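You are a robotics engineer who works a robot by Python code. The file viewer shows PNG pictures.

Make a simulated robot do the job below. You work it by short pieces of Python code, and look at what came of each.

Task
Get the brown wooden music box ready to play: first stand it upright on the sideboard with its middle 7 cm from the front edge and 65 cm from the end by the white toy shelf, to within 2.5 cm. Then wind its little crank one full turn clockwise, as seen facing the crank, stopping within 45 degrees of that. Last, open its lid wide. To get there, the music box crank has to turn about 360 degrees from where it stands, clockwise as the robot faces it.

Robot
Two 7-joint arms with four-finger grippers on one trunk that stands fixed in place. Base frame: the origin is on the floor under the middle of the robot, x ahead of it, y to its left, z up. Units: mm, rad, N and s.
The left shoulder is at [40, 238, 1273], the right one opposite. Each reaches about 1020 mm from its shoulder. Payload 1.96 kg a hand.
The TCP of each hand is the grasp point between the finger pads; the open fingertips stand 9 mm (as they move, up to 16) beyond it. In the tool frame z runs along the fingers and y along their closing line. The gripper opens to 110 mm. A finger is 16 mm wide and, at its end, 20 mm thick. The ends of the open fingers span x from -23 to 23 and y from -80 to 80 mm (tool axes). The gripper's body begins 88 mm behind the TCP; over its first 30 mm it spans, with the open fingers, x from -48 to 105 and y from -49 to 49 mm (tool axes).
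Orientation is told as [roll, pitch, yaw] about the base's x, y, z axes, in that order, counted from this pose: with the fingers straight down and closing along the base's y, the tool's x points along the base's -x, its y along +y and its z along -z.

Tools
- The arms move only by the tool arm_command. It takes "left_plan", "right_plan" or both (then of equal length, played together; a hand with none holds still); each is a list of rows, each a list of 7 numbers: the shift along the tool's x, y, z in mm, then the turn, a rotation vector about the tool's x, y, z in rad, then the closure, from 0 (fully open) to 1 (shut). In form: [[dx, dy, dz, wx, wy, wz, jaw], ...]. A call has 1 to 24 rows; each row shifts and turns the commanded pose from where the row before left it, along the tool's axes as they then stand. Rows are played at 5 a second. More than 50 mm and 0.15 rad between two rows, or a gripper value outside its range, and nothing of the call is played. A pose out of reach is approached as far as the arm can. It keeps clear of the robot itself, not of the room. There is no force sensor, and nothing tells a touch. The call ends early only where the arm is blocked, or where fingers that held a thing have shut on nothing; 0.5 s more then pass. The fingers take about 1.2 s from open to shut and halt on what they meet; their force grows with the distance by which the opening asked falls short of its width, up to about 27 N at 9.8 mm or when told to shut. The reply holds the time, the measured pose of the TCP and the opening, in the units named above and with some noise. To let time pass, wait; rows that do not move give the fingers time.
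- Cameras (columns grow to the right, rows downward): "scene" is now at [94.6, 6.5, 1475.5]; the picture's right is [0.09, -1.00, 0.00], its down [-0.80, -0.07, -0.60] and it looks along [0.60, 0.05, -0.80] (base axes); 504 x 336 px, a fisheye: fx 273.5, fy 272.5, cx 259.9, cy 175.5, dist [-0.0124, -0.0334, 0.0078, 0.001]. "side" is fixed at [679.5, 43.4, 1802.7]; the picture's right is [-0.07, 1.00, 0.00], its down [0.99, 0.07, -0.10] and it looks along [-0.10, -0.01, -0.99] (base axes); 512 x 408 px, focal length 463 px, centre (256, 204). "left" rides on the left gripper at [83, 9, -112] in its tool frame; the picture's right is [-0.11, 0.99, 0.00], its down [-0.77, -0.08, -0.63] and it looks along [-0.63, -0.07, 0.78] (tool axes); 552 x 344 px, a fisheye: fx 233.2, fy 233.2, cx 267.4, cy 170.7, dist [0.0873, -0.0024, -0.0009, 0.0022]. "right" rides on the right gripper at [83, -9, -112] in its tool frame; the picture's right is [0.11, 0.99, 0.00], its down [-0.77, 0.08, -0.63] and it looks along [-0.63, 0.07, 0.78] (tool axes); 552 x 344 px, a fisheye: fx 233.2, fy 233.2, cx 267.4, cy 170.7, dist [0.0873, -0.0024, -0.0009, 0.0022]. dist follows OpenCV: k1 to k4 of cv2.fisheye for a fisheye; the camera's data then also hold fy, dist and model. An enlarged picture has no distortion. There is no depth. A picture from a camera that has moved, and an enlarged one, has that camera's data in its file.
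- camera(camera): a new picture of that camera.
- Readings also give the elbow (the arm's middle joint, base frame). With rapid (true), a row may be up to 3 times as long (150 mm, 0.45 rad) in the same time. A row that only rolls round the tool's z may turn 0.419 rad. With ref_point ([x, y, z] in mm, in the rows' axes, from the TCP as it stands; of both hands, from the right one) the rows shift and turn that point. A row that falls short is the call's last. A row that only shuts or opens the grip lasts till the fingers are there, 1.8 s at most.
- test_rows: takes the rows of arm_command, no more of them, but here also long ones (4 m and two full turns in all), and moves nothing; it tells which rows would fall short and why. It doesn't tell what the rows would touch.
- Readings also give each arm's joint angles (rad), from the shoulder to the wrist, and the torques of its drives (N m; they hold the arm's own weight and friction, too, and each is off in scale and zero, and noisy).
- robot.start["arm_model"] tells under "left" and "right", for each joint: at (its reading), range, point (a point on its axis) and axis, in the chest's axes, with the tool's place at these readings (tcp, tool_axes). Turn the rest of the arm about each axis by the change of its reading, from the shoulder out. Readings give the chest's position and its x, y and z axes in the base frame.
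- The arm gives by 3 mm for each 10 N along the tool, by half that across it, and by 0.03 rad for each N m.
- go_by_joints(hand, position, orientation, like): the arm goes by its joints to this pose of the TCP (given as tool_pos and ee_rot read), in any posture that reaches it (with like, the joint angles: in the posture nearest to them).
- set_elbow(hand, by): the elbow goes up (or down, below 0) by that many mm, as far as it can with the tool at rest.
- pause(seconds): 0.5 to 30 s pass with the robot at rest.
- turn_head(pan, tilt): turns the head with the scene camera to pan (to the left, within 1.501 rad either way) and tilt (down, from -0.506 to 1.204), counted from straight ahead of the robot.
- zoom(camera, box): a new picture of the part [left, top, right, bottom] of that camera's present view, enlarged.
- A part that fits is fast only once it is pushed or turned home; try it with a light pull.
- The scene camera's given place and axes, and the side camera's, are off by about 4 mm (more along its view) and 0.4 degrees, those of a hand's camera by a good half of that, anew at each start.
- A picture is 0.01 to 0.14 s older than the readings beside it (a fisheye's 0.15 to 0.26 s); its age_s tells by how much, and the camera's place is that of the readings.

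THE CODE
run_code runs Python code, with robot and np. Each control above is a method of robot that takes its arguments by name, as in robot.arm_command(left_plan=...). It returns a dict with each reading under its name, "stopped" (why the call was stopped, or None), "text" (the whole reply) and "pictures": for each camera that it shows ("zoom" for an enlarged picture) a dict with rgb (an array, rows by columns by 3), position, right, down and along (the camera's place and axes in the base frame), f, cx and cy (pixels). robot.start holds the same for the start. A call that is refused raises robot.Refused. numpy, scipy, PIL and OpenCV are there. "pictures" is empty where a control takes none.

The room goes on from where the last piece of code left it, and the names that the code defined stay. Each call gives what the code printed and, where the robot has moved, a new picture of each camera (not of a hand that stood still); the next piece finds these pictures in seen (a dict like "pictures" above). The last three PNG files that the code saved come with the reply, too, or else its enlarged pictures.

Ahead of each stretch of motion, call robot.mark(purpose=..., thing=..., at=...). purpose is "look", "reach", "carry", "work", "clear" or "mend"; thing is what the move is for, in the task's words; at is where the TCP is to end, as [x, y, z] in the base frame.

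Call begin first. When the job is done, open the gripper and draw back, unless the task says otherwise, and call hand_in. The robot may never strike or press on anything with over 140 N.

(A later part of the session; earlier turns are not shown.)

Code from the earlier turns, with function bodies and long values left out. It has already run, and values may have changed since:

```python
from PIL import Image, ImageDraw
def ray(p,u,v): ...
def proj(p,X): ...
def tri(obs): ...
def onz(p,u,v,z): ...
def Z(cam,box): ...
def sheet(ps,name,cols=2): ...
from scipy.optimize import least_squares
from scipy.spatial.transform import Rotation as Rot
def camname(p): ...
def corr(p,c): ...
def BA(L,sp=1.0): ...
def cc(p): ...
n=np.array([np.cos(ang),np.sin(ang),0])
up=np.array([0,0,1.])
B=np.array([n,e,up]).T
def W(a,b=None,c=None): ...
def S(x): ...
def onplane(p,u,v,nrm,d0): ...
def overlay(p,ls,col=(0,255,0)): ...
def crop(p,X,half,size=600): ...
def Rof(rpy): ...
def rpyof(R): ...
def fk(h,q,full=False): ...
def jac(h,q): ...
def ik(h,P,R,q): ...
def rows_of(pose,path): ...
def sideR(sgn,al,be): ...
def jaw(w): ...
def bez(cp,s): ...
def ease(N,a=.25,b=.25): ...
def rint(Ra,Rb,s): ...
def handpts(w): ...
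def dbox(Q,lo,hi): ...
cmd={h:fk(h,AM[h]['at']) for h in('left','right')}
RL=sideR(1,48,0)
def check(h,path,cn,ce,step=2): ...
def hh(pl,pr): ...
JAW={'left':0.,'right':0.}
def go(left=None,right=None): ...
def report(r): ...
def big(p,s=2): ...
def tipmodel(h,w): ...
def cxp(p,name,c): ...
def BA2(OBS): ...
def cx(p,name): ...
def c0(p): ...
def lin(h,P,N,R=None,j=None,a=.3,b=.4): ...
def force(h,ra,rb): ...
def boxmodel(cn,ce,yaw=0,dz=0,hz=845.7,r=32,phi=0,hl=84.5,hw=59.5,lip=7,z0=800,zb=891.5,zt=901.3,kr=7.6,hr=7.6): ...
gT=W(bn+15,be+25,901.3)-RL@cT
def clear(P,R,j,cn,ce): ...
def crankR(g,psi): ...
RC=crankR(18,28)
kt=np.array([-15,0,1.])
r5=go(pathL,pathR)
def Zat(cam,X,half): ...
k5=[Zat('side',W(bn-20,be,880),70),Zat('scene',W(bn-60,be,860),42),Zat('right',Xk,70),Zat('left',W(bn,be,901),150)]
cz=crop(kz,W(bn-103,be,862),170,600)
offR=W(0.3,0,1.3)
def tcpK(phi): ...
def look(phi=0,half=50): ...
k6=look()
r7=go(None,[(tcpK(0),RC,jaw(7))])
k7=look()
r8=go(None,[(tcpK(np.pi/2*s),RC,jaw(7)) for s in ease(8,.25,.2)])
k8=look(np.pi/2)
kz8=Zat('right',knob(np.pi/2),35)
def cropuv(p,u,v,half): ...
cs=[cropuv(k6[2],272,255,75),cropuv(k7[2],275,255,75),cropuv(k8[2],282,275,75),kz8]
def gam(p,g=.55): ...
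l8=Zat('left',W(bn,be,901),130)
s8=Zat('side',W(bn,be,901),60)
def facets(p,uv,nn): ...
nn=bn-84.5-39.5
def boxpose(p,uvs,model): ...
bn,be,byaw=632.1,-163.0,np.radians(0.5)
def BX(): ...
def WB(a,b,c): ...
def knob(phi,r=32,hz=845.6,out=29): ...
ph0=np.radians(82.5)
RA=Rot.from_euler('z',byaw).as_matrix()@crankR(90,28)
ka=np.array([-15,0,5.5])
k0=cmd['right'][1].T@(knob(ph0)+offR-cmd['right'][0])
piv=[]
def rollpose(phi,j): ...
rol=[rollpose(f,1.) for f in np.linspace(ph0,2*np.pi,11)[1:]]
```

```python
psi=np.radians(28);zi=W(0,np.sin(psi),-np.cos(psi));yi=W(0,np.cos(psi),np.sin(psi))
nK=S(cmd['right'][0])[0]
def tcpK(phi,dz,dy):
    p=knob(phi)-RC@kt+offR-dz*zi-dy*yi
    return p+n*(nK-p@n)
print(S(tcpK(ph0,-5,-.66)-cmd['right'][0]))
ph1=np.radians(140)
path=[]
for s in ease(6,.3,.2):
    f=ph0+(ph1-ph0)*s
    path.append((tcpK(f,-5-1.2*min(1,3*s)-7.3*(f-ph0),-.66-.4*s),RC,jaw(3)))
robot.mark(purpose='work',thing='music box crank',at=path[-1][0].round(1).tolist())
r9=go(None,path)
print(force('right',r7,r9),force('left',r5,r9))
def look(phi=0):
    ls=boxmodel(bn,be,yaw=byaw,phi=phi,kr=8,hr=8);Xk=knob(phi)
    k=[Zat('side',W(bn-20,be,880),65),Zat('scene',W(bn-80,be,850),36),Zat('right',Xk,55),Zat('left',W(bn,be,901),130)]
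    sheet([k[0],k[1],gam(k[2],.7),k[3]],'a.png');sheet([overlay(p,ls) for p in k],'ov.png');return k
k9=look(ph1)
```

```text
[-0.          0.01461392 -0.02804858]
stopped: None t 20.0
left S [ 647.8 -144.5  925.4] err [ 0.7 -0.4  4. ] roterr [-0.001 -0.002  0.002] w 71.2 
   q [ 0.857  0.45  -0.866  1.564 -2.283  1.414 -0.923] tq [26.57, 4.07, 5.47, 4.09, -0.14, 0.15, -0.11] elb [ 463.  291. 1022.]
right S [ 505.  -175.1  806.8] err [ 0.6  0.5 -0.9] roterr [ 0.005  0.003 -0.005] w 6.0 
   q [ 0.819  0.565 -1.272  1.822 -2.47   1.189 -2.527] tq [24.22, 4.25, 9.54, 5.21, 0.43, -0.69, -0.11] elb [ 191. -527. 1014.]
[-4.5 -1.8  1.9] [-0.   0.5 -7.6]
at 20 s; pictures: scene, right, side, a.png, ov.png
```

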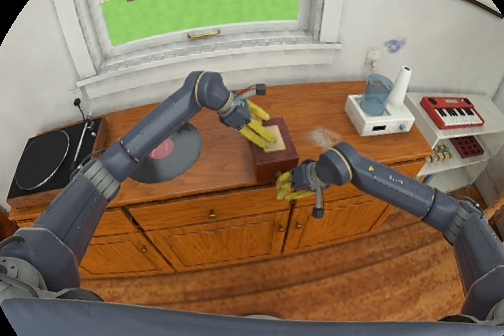

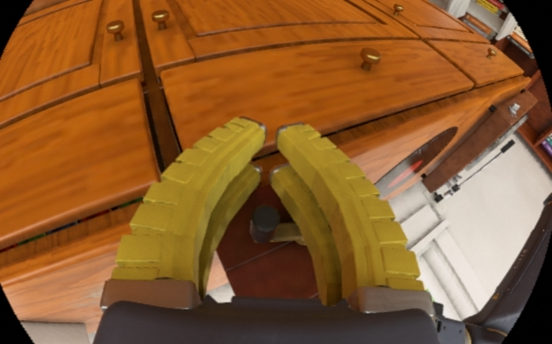

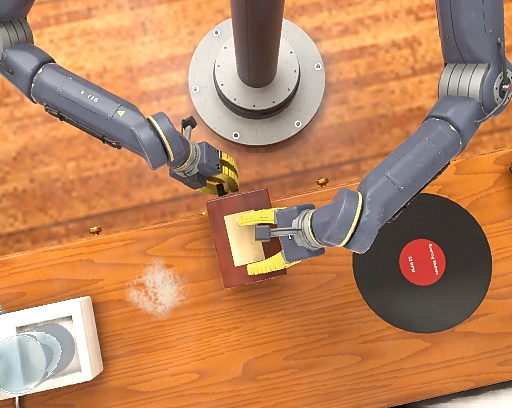

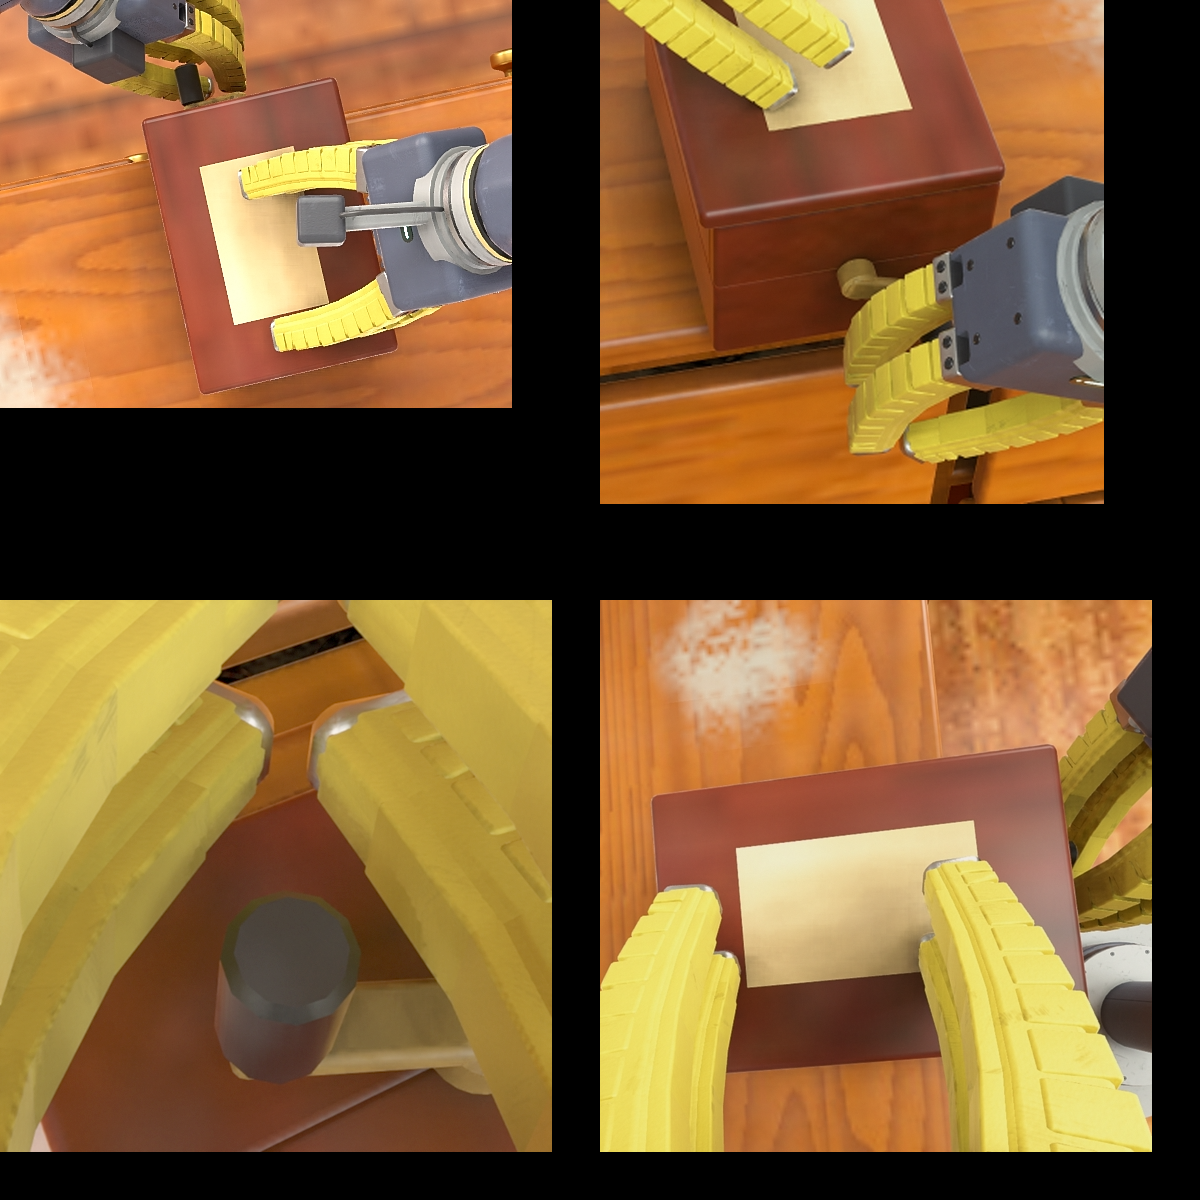

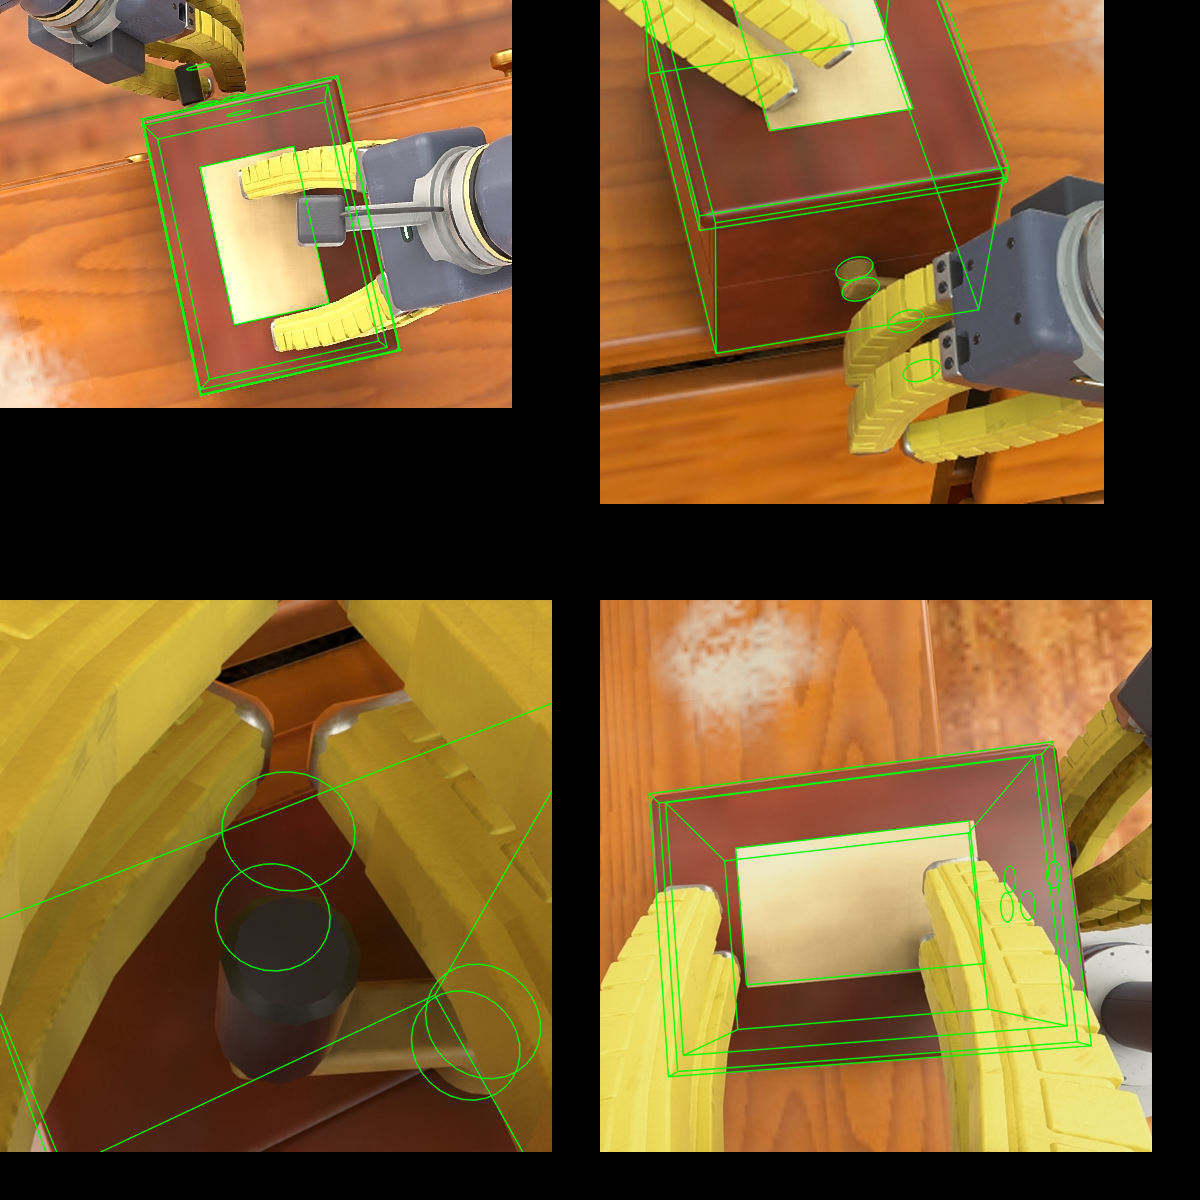

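```python
p=k9[2]
Pm=np.array(r9['right_tool_pos']);Rm=Rof(r9['right_ee_rot'])
def totool(p,uv,x): return np.array([(Rm.T@(onplane(p,u,v,Rm[:,0],Pm@Rm[:,0]+x)-Pm)).round(1) for u,v in uv])
print(totool(p,[(270,165),(260,192),(205,262),(115,375),(75,450)],-22))
print(totool(p,[(309,170),(316,195),(365,272),(450,405),(525,550)],-22))
kc=cropuv(p,288,365,90);Image.fromarray(gam(kc)['rgb']).save('k.png')
for out in(39,40,41,42):
    kk=S(onplane(p,291,347,n,bn-84.5-out));hb=S(WB(-84.5-out,0,845.6));print(out,kk,np.degrees(np.arctan2(-(kk-hb)[1],(kk-hb)[2])),np.linalg.norm((kk-hb)[1:]))
```

```text
[[-22.   -3.1  12.1]
 [-22.   -4.4   6.1]
 [-22.  -11.3  -8.5]
 [-22.  -20.6 -27.9]
 [-22.  -23.6 -38.5]]
[[-22.    2.7  11.7]
 [-22.    3.7   6.4]
 [-22.   10.1  -8. ]
 [-22.   19.4 -28.9]
 [-22.   25.6 -47.3]]
39 [ 508.6        -190.71528344  834.47388918] 112.66956778049422 28.867797768774206
40 [ 507.6        -190.97705328  834.79385667] 111.89301398943172 28.98063285798964
41 [ 506.6        -191.23882311  835.11382417] 111.12262394935486 29.098749696492483
42 [ 505.6        -191.50059295  835.43379166] 110.35859973890787 29.222084237224486
at 20 s; pictures: k.png
```

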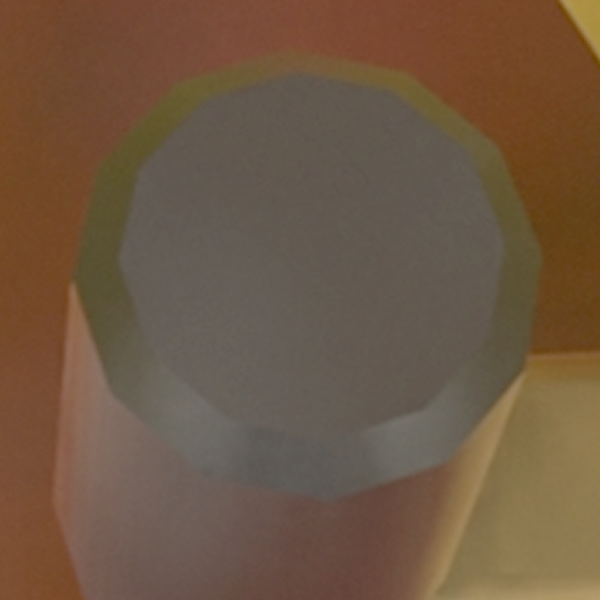

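```python
print('k5 knob',facets(cz,[(295,271),(558,303),(425,389),(350,375),(497,382),(545,345),(371,192)],bn-124))
for out in(9,10,11): print('hub',out,facets(cz,[(96,225),(313,228),(200,145),(120,279),(155,301),(125,168),(290,180)],bn-84.5-out)[0])
for out in(-1,0,1): print('hubbase',out,facets(cz,[(95,303),(112,350),(150,376),(200,384)],bn-84.5-out)[0])
print('k9 knob',facets(kc,[(73,283),(108,390),(206,472),(333,499),(452,460),(526,371),(542,258),(503,151),(409,75),(180,83)],bn-124))
for i in range(4):
    q=robot.camera(camera='right')['pictures']['right'];print(S(q['position']).round(1),q['along'])
print(S(k9[2]['raw']['position']).round(1),k9[2]['raw']['along'])
sk=Zat('side',knob(np.radians(111)),34);sheet([crop(sk,knob(np.radians(150)),110),overlay(crop(sk,knob(np.radians(150)),110),boxmodel(bn,be,yaw=byaw,phi=np.radians(111),kr=8,hr=8,r=30))],'a.png')
```

```text
k5 knob (array([-161.83,  878.57,    7.92]), -1.9, array([ 0.,  0., 27., 29., 25., 24.,  1.]))
hub 9 [-160.65  846.49    8.05]
hub 10 [-161.03  847.25    8.  ]
hub 11 [-161.41  848.      7.95]
hubbase -1 [-161.23  846.      7.3 ]
hubbase 0 [-161.58  846.71    7.26]
hubbase 1 [-161.94  847.42    7.22]
k9 knob (array([-191.27,  835.51,    7.98]), -8.7, array([20., 22., 22., 21., 20., 21., 22., 22., 22., 21.]))
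[ 389.7 -220.2  873.2] [ 0.7133  0.5349 -0.453 ]
[ 389.7 -220.2  873.2] [ 0.7133  0.5349 -0.453 ]
[ 389.7 -220.2  873.2] [ 0.7133  0.5349 -0.453 ]
[ 389.7 -220.2  873.2] [ 0.7133  0.5349 -0.453 ]
[ 389.7 -220.2  873.2] [ 0.7133  0.5349 -0.453 ]
at 20 s; pictures: a.png
```

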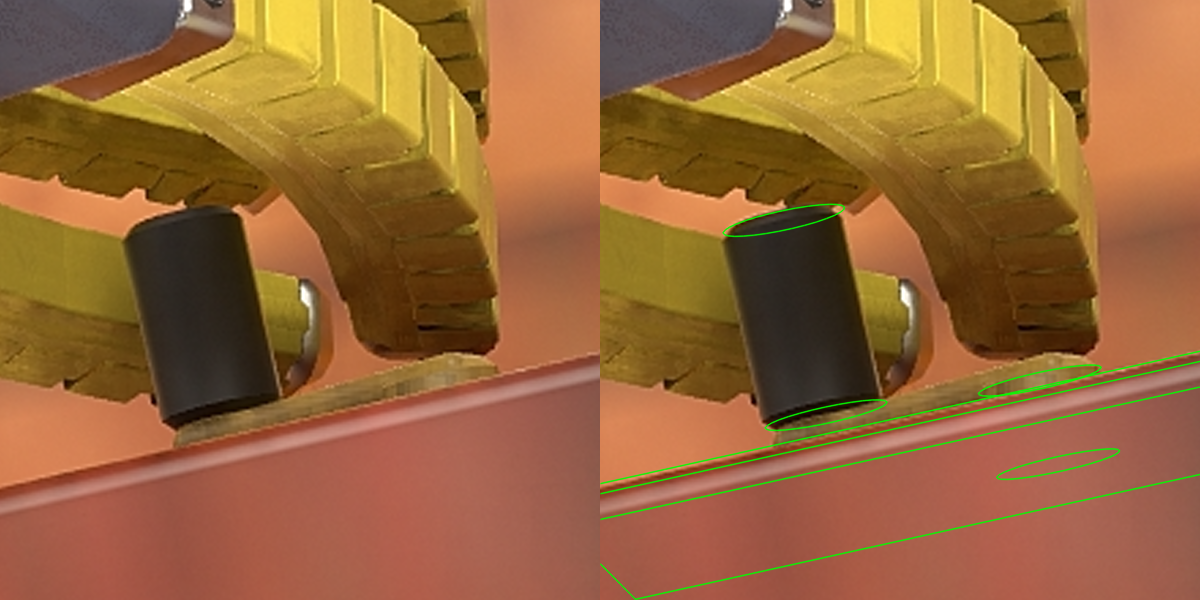

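```python
HE,HZ,RK=-162.6,846.5,31.3
def knob(phi,out=29): return W(bn-84.5-out,HE-RK*np.sin(phi),HZ+RK*np.cos(phi))
psi=np.radians(16);zi=W(0,np.sin(psi),-np.cos(psi));yi=W(0,np.cos(psi),np.sin(psi))
RC2=crankR(16,16);offR=W(0,-0.4,0.9)
def tcpK(phi,dz,dy=0): return knob(phi,28.5)-RC2@np.array([-15,0,0.])+offR-dz*zi-dy*yi
ph0=np.radians(111.3);dz0=2.5
path=[(p_,r_,jaw(22)) for p_,r_,j_ in lin('right',tcpK(ph0,dz0),7,R=RC2,a=.5,b=.3)]+[(tcpK(ph0,dz0),RC2,jaw(2))]
def dzf(f): return max(dz0-7.4*(f-ph0),-12.)
rest=[(tcpK(f,dzf(f)),RC2,jaw(2)) for f in np.linspace(ph0,2*np.pi,9)[1:]]
check('right',path+rest,bn,be,2);print(hh([(gT,RL,JAW['left'])]*16,path+rest))
t=robot.test_rows(right_plan=rows_of(cmd['right'],path+rest))['text'];print(t)
if t.startswith('every'):
    robot.mark(purpose='mend',thing='music box crank',at=path[-1][0].round(1).tolist())
    r10=go(None,path);k10=look(ph0)
```

```text
right max step 20.6 0.05
1 [ 504. -178.  811.] [ 0.84  0.56 -1.29  1.83 -2.49  1.22 -2.52] 0.0 elb [ 198. -525. 1019.] wr [ 435. -274. 1006.] [16.5 21.3 -6.9 29.7]
3 [ 505. -184.  822.] [ 0.9   0.56 -1.33  1.86 -2.55  1.32 -2.5 ] 0.0 elb [ 214. -526. 1036.] wr [ 438. -264. 1025.] [16.5 23.2 -7.7 29.8]
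5 [ 505. -191.  833.] [ 0.96  0.55 -1.38  1.88 -2.59  1.42 -2.49] 0.0 elb [ 230. -526. 1053.] wr [ 441. -254. 1043.] [16.5 29.1 -7.9 33.5]
7 [ 505. -192.  834.] [ 0.97  0.54 -1.39  1.88 -2.6   1.43 -2.49] 0.0 elb [ 232. -526. 1056.] wr [ 442. -252. 1045.] [16.4 29.1 -2.9 35.7]
9 [ 505. -164.  807.] [ 0.94  0.48 -1.41  1.84 -2.65  1.41 -2.46] 0.0 elb [ 239. -503. 1036.] wr [ 442. -224. 1017.] [16.4 18.  -4.1 29.6]
11 [ 505. -133.  814.] [ 0.95  0.43 -1.42  1.84 -2.69  1.45 -2.42] 0.0 elb [ 255. -483. 1034.] wr [ 442. -193. 1025.] [16.4 18.  -4.3 29.6]
13 [ 505. -131.  847.] [ 0.99  0.43 -1.42  1.89 -2.67  1.51 -2.41] 0.0 elb [ 265. -488. 1051.] wr [ 442. -191. 1057.] [16.4 25.9 -7.8 43.6]
15 [ 505. -159.  863.] [ 1.02  0.49 -1.39  1.92 -2.63  1.51 -2.44] 0.0 elb [ 256. -509. 1065.] wr [ 442. -219. 1074.] [16.4 21.5 -7.6 57. ]
[68, 67, 65, 64, 64, 63, 63, 63, 63, 63, 64, 63, 63, 64, 65, 66]
every row is in reach
stopped: None t 22.6
left S [ 647.8 -144.4  925.4] err [ 0.7 -0.3  4. ] roterr [-0.001 -0.001 -0.003] w 71.2 
   q [ 0.857  0.45  -0.866  1.564 -2.283  1.414 -0.925] tq [26.79, 4.23, 5.29, 4.13, -0.06, 0.19, -0.12] elb [ 463.  291. 1022.]
right S [ 503.9 -190.1  835. ] err [-0.8  1.7  0.5] roterr [ 0.004 -0.004 -0.   ] w 12.9 
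   q [ 0.974  0.548 -1.391  1.883 -2.599  1.419 -2.485] tq [25.22, 5.52, 9.12, 2.99, 0.11, 0.08, 0.0] elb [ 230. -527. 1054.]
at 23 s; pictures: scene, right, side, a.png, ov.png
```

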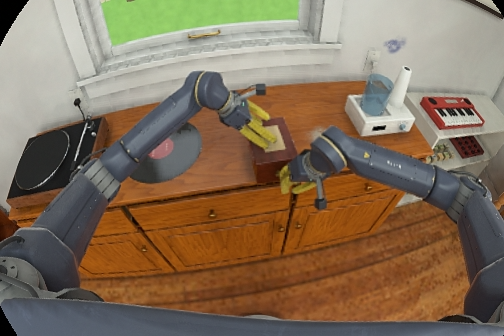

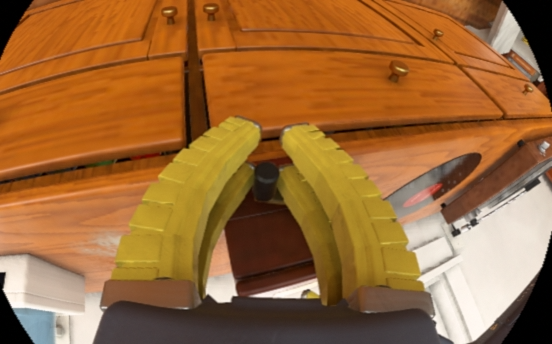

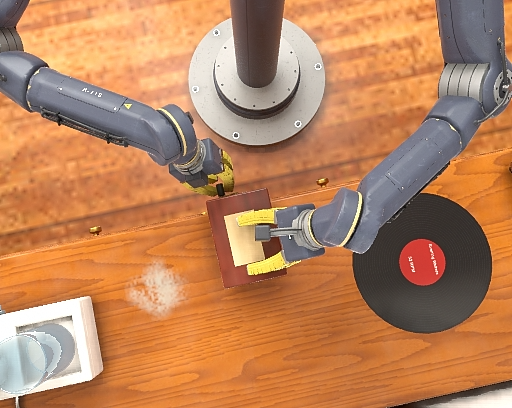

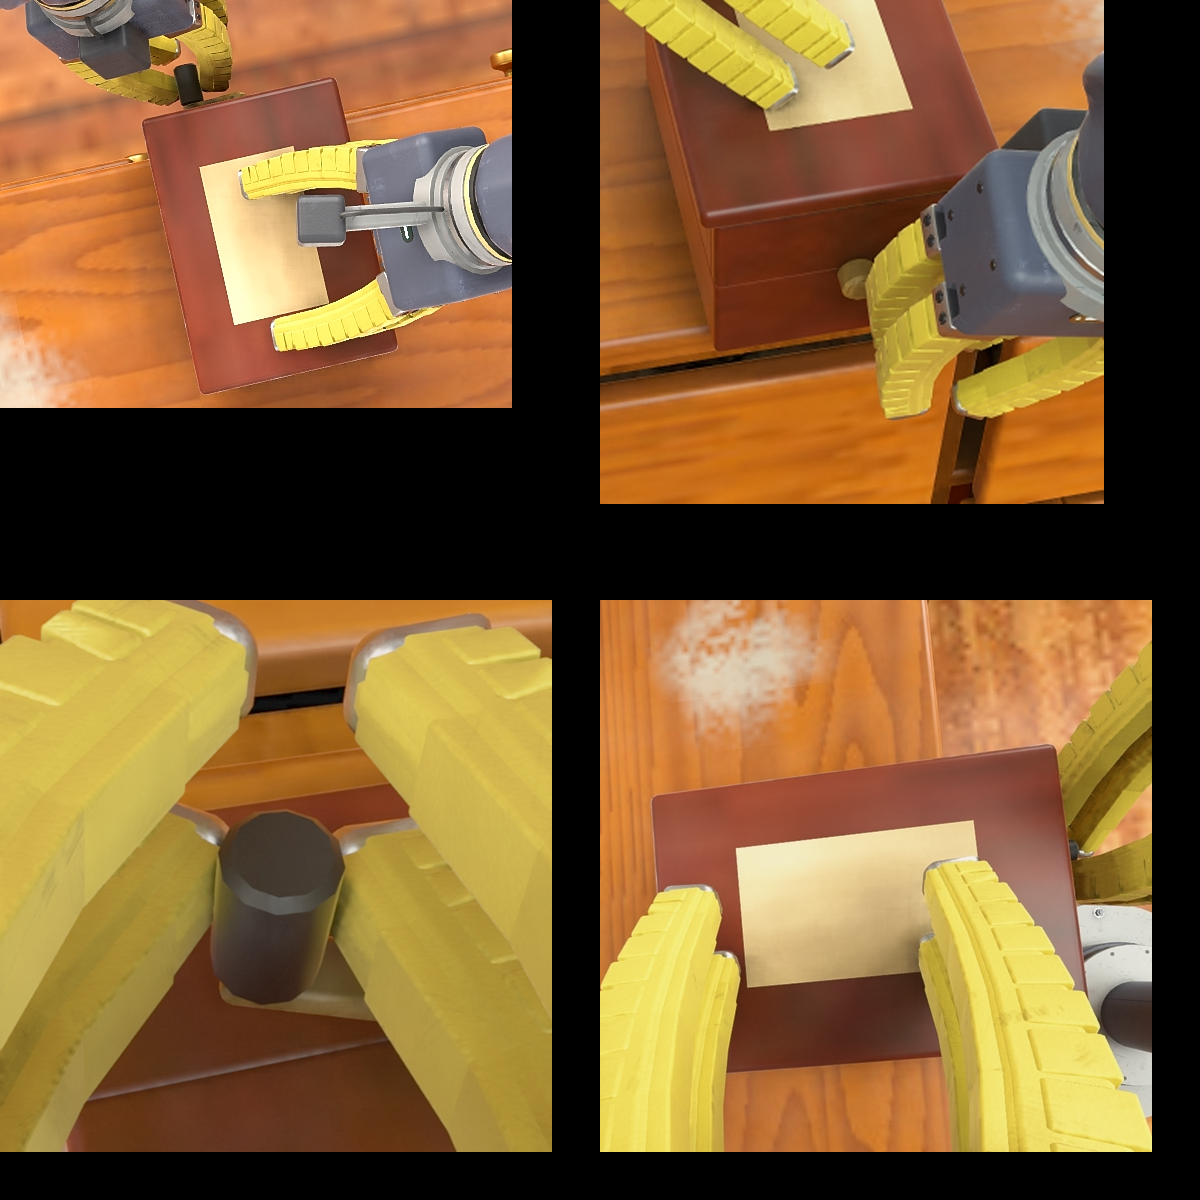

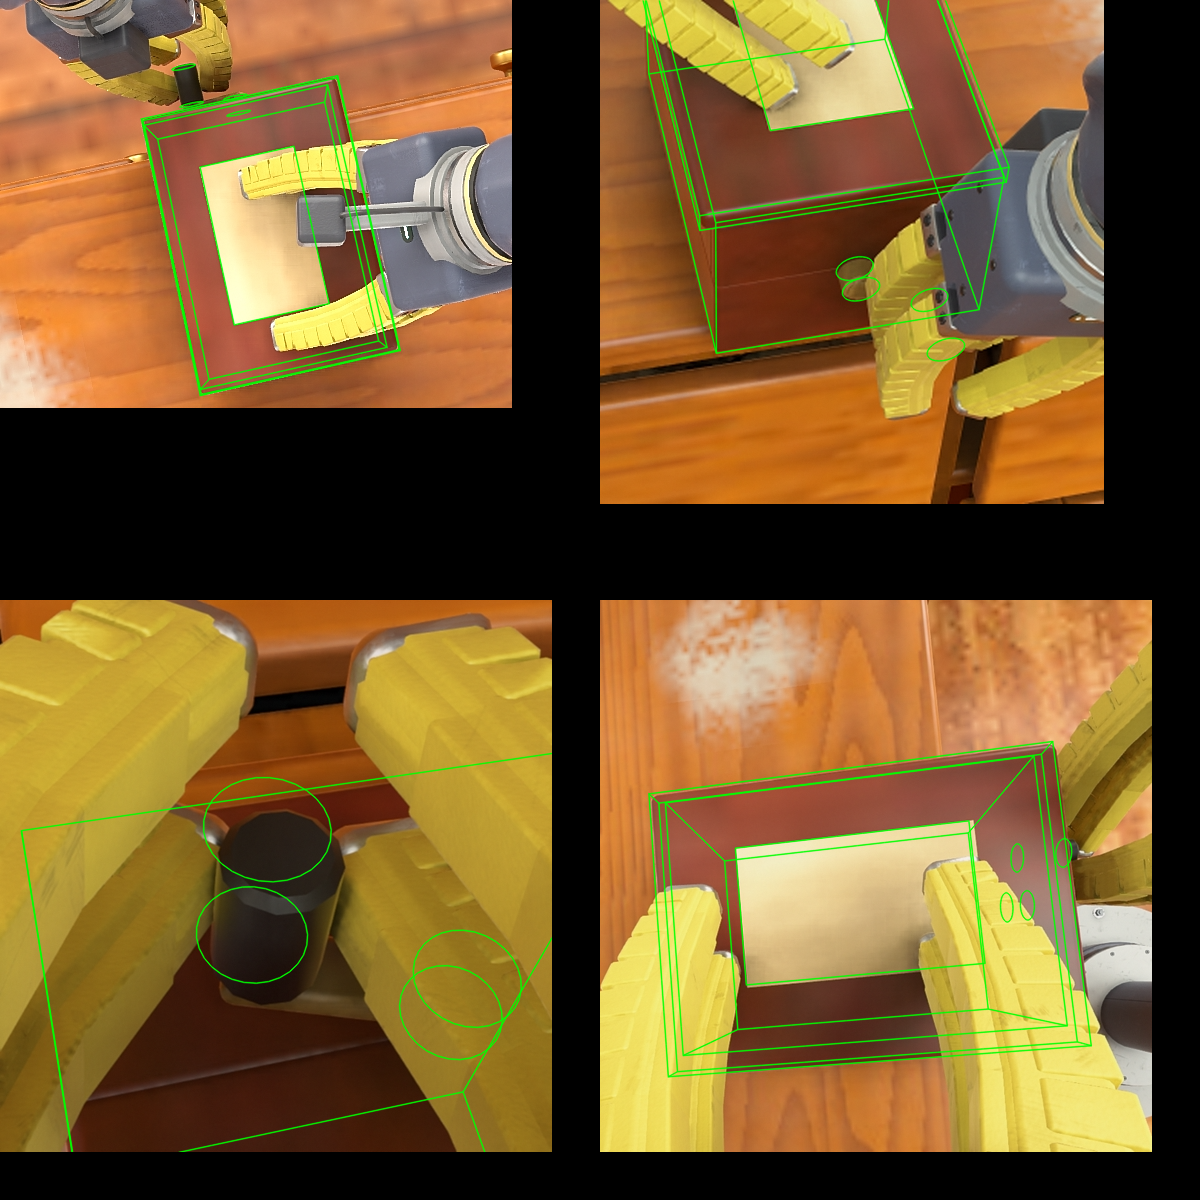

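```python
kk=S(onplane(k10[2],283,254,n,bn-84.5-41));print(kk,np.degrees(np.arctan2(-(kk[1]-HE),kk[2]-HZ)))
ph0b=np.radians(107.5);ph1=np.radians(215)
p0=cmd['right'][0].copy()
HE=-161.9
def dzf(f): return max(0.5-7.2*(f-ph0b),-11.5)
dl=p0-tcpK(ph0b,dzf(ph0b));print(S(dl))
path=[]
for s in ease(10,.2,.15):
    f=ph0b+(ph1-ph0b)*s
    path.append((tcpK(f,dzf(f),-0.8*min(1,2*s))+dl*max(0,1-5*s),RC2,jaw(2)))
robot.mark(purpose='work',thing='music box crank',at=path[-1][0].round(1).tolist())
r11=go(None,path)
print(force('right',r9,r11),force('left',r5,r11))
k11=look(ph1)
```

```text
[ 506.6        -193.28323738  839.14868786] 103.47336976145827
[ 0.         -0.56186958 -0.0351486 ]
stopped: stopped in row 4 (right hand): the held thing left the tool; the commanded pose is now the measured one t 24.1
left S [ 647.8 -144.3  925.7] err [ 0.7 -0.2  4.3] roterr [ 0.002 -0.    -0.003] w 71.2 
   q [ 0.86   0.45  -0.867  1.564 -2.283  1.417 -0.923] tq [30.77, 2.39, 7.91, 5.74, 0.6, -0.35, -0.08] elb [ 462.  289. 1022.]
right S [ 504.5 -182.6  818.5] err [ -0.2 -43.4  11.5] roterr [ 0.002 -0.002 -0.003] w 0.0 
   q [ 0.953  0.525 -1.405  1.857 -2.62   1.4   -2.471] tq [24.61, 3.09, 10.1, 4.85, 0.2, -0.66, -0.12] elb [ 235. -520. 1047.]
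[ 2.4  1.6 -0.9] [ 0.3 -1.  -1.5]
at 24 s; pictures: scene, right, side, a.png, ov.png
```

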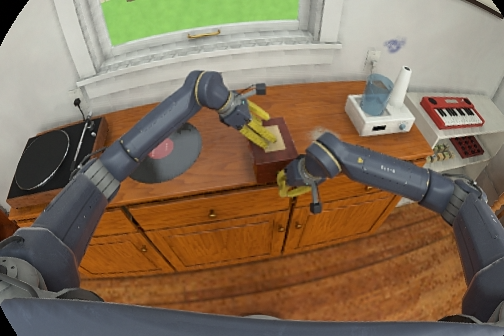

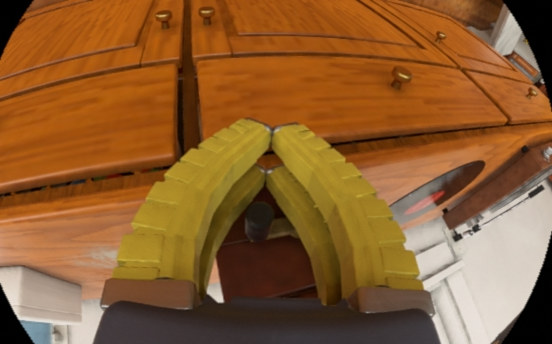

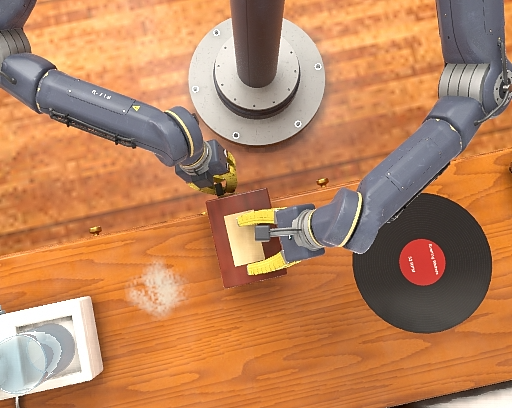

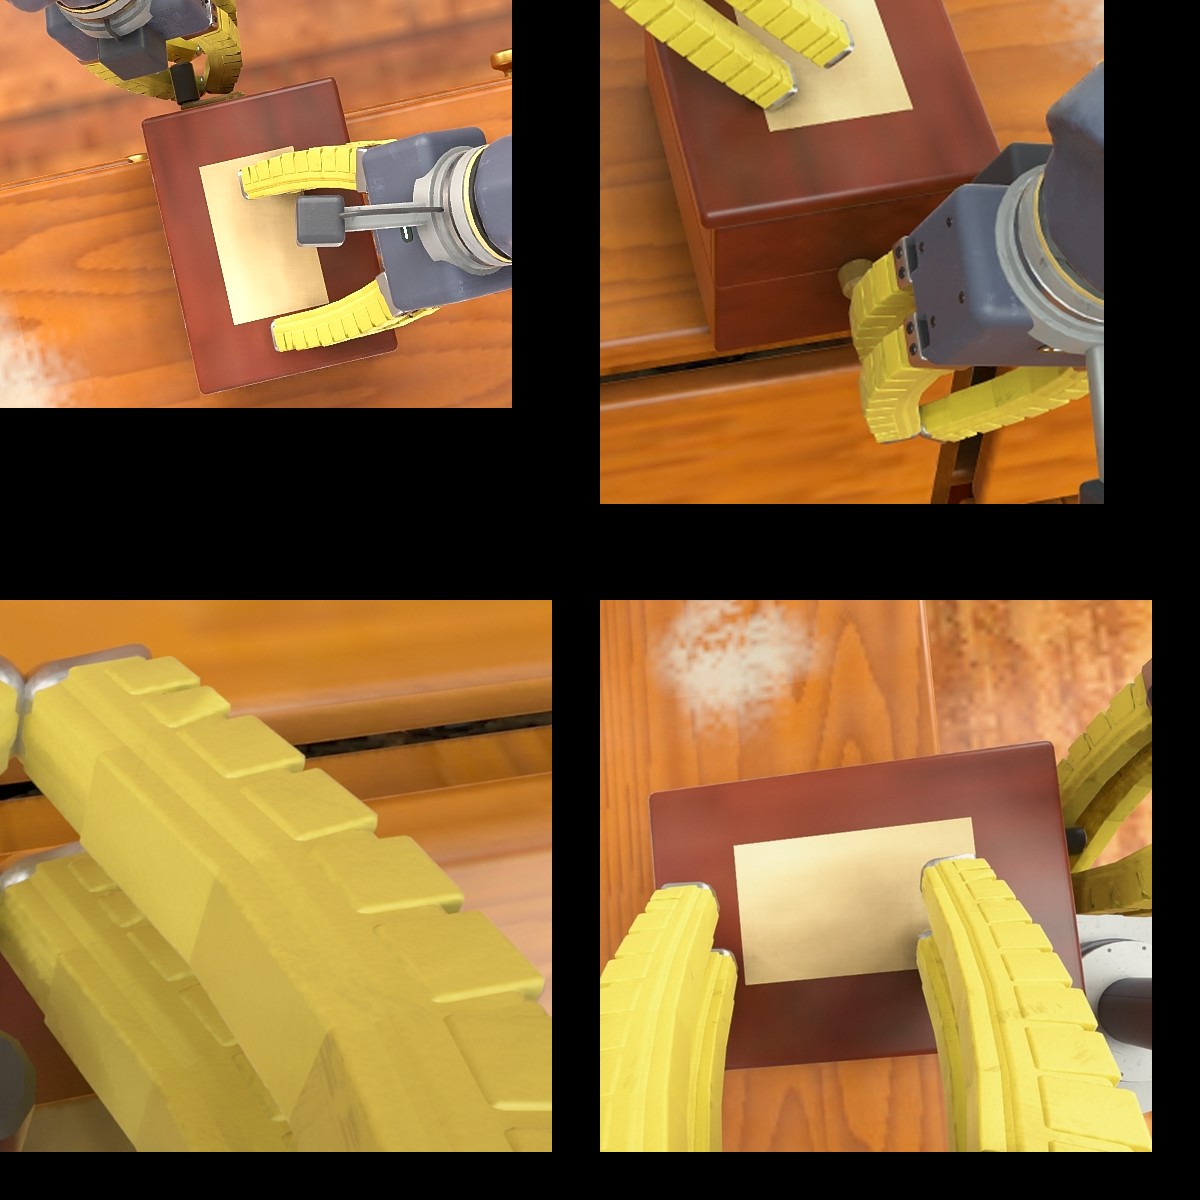

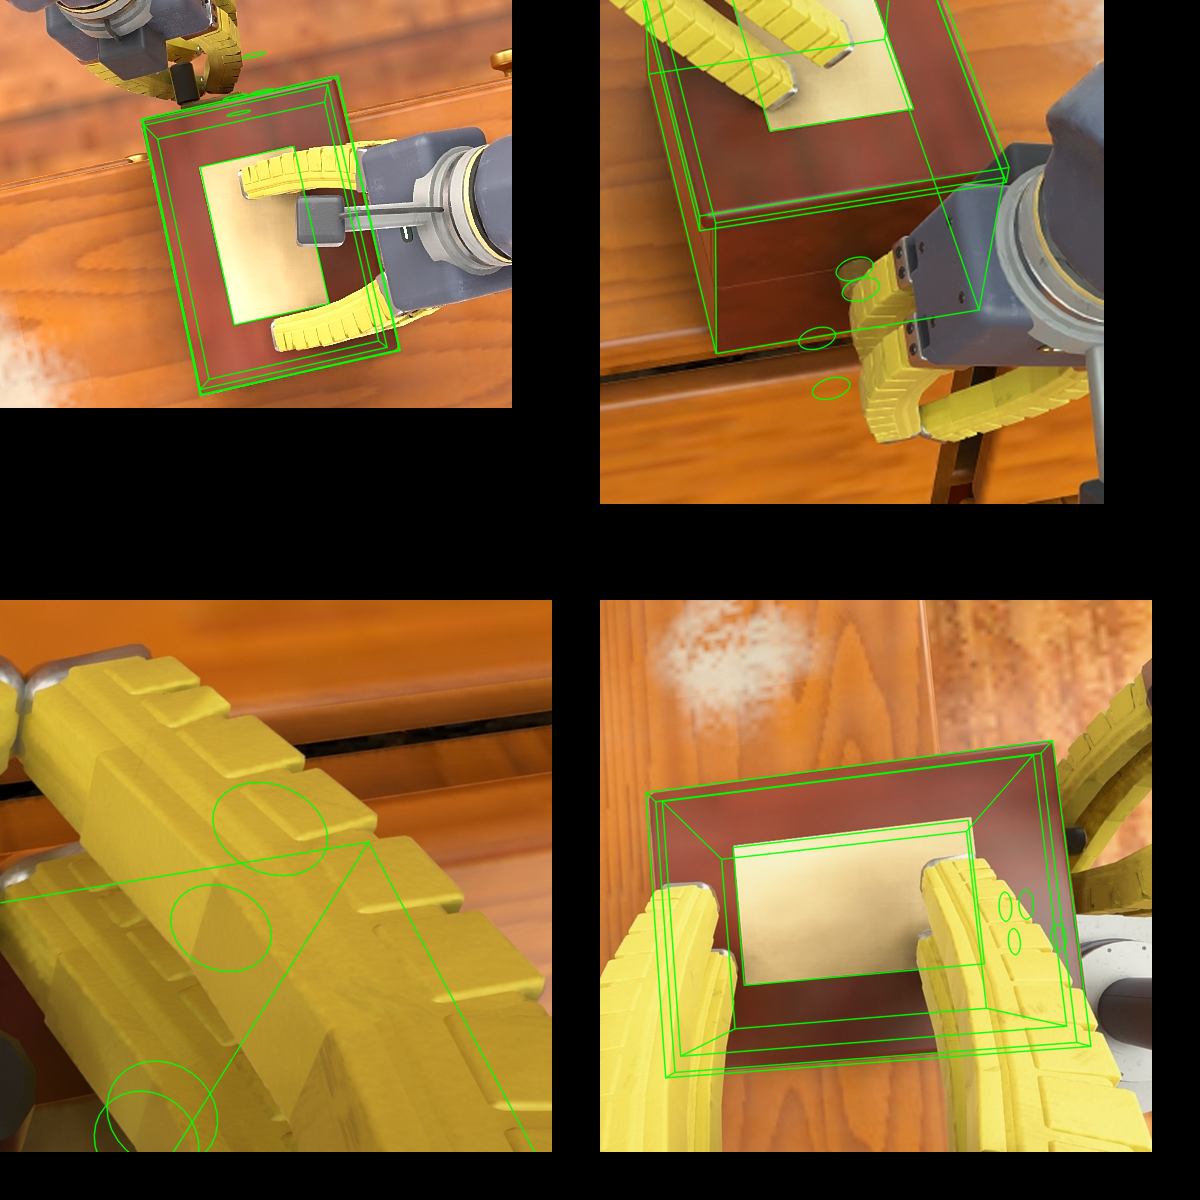

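```python
for h in('left','right'): cmd[h]=(np.array(r11[h+'_tool_pos']),Rof(r11[h+'_ee_rot']))
cmd['left']=(cmd['left'][0],RL);cmd['right']=(cmd['right'][0],RC2)
kz=Zat('right',knob(np.radians(97)),50)
sk=Zat('side',knob(np.radians(97)),34);sk=crop(sk,knob(np.radians(150)),110)
sheet([gam(kz),overlay(sk,boxmodel(bn,be,yaw=byaw,phi=np.radians(95),kr=8,hr=8,r=31.3,hz=846.3))],'a.png')
```

```text
at 24 s; pictures: a.png
```

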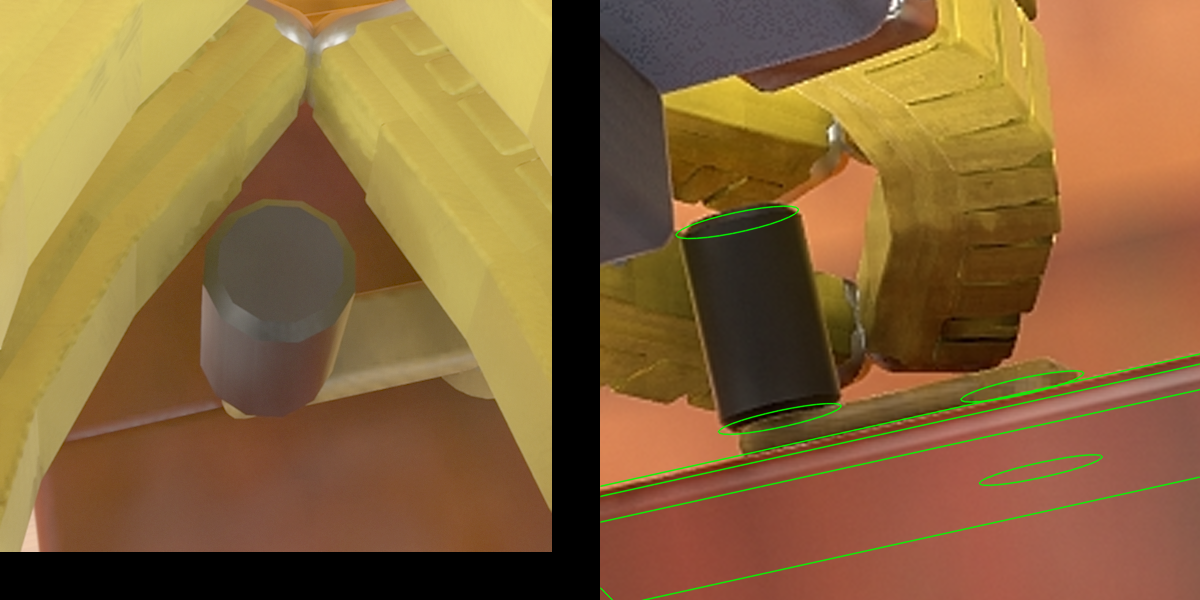

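```python
fz=facets(kz,[(203,283),(217,318),(247,340),(287,340),(327,321),(352,287),(356,250),(338,219),(303,200),(259,200),(222,219),(205,248)],bn-124);print(fz)
ph0=np.radians(90+fz[1]);HE=-162.2;HZ=846.5
print(S(knob(ph0)))
offR=W(0.3,0,0)
dv=tcpK(ph0,0,0)-cmd['right'][0];dz0,dy0=dv@zi,dv@yi;print(dz0,dy0,dv@n)
wp=[(dz0,dy0+.3),(dz0+1.5,dy0+1),(dz0+5,-2),(-12,-1),(-2,0),(9,0),(18.5,-1.5),(24.5,-6),(26.5,-10.5),(26.5,-12.5)]
pathR=[(tcpK(ph0,a_,b_),RC2,jaw(26)) for a_,b_ in wp]
pathL=lin('left',cmd['left'][0]-up*5.5,4);pathL+= [pathL[-1]]*(len(pathR)-4)
check('right',pathR,bn,be,3);print(hh(pathL,pathR))
robot.mark(purpose='mend',thing='music box crank',at=pathR[-1][0].round(1).tolist())
r12=go(pathL,pathR)
print(force('left',r5,r12))
k12=look(ph0)
```

```text
(array([-195.08,  847.01,    7.98]), 0.4, array([29.,  1.,  5.,  7.,  3., 29., 29.,  2.,  2., 28., 24., 27.]))
[ 518.6        -193.49923724  846.28148655]
-25.565791878021294 -2.787446518164497 0.4537831523034782
right max step 11.0 0.0
2 [ 505. -185.  823.] [ 0.96  0.53 -1.4   1.86 -2.61  1.41 -2.48] 0.0 elb [ 234. -520. 1051.] wr [ 442. -245. 1034.] [16.2 23.8 -3.3 29.9]
5 [ 505. -195.  851.] [ 1.    0.56 -1.39  1.9  -2.58  1.44 -2.49] 0.0 elb [ 235. -531. 1067.] wr [ 442. -255. 1061.] [16.2 23.8 -7.9 44.4]
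8 [ 505. -190.  871.] [ 1.03  0.55 -1.39  1.93 -2.57  1.48 -2.48] 0.0 elb [ 243. -531. 1077.] wr [ 442. -250. 1081.] [16.2 18.3 -1.1 60.5]
9 [ 505. -188.  871.] [ 1.04  0.55 -1.39  1.93 -2.57  1.48 -2.47] 0.0 elb [ 244. -530. 1077.] wr [ 442. -248. 1082.] [16.2 18.1 -0.6 61. ]
[63, 63, 63, 64, 66, 69, 70, 67, 65, 65]
stopped: None t 27.1
left S [ 647.9 -144.4  925.3] err [ 0.1 -0.1  5.1] roterr [ 0.    -0.001 -0.003] w 71.7 
   q [ 0.859  0.45  -0.867  1.562 -2.279  1.414 -0.927] tq [24.89, 3.99, 4.71, 3.16, -0.37, 0.09, -0.04] elb [ 462.  289. 1022.]
right S [ 506.1 -187.1  871.4] err [1.2 0.6 0.2] roterr [ 0.002 -0.004 -0.003] w 27.8 
   q [ 1.042  0.55  -1.396  1.93  -2.569  1.471 -2.461] tq [26.13, 2.1, 10.75, 3.08, 0.35, -0.45, -0.16] elb [ 245. -534. 1077.]
[  0.9  -0.7 -10.7]
at 27 s; pictures: scene, right, side, a.png, ov.png
```

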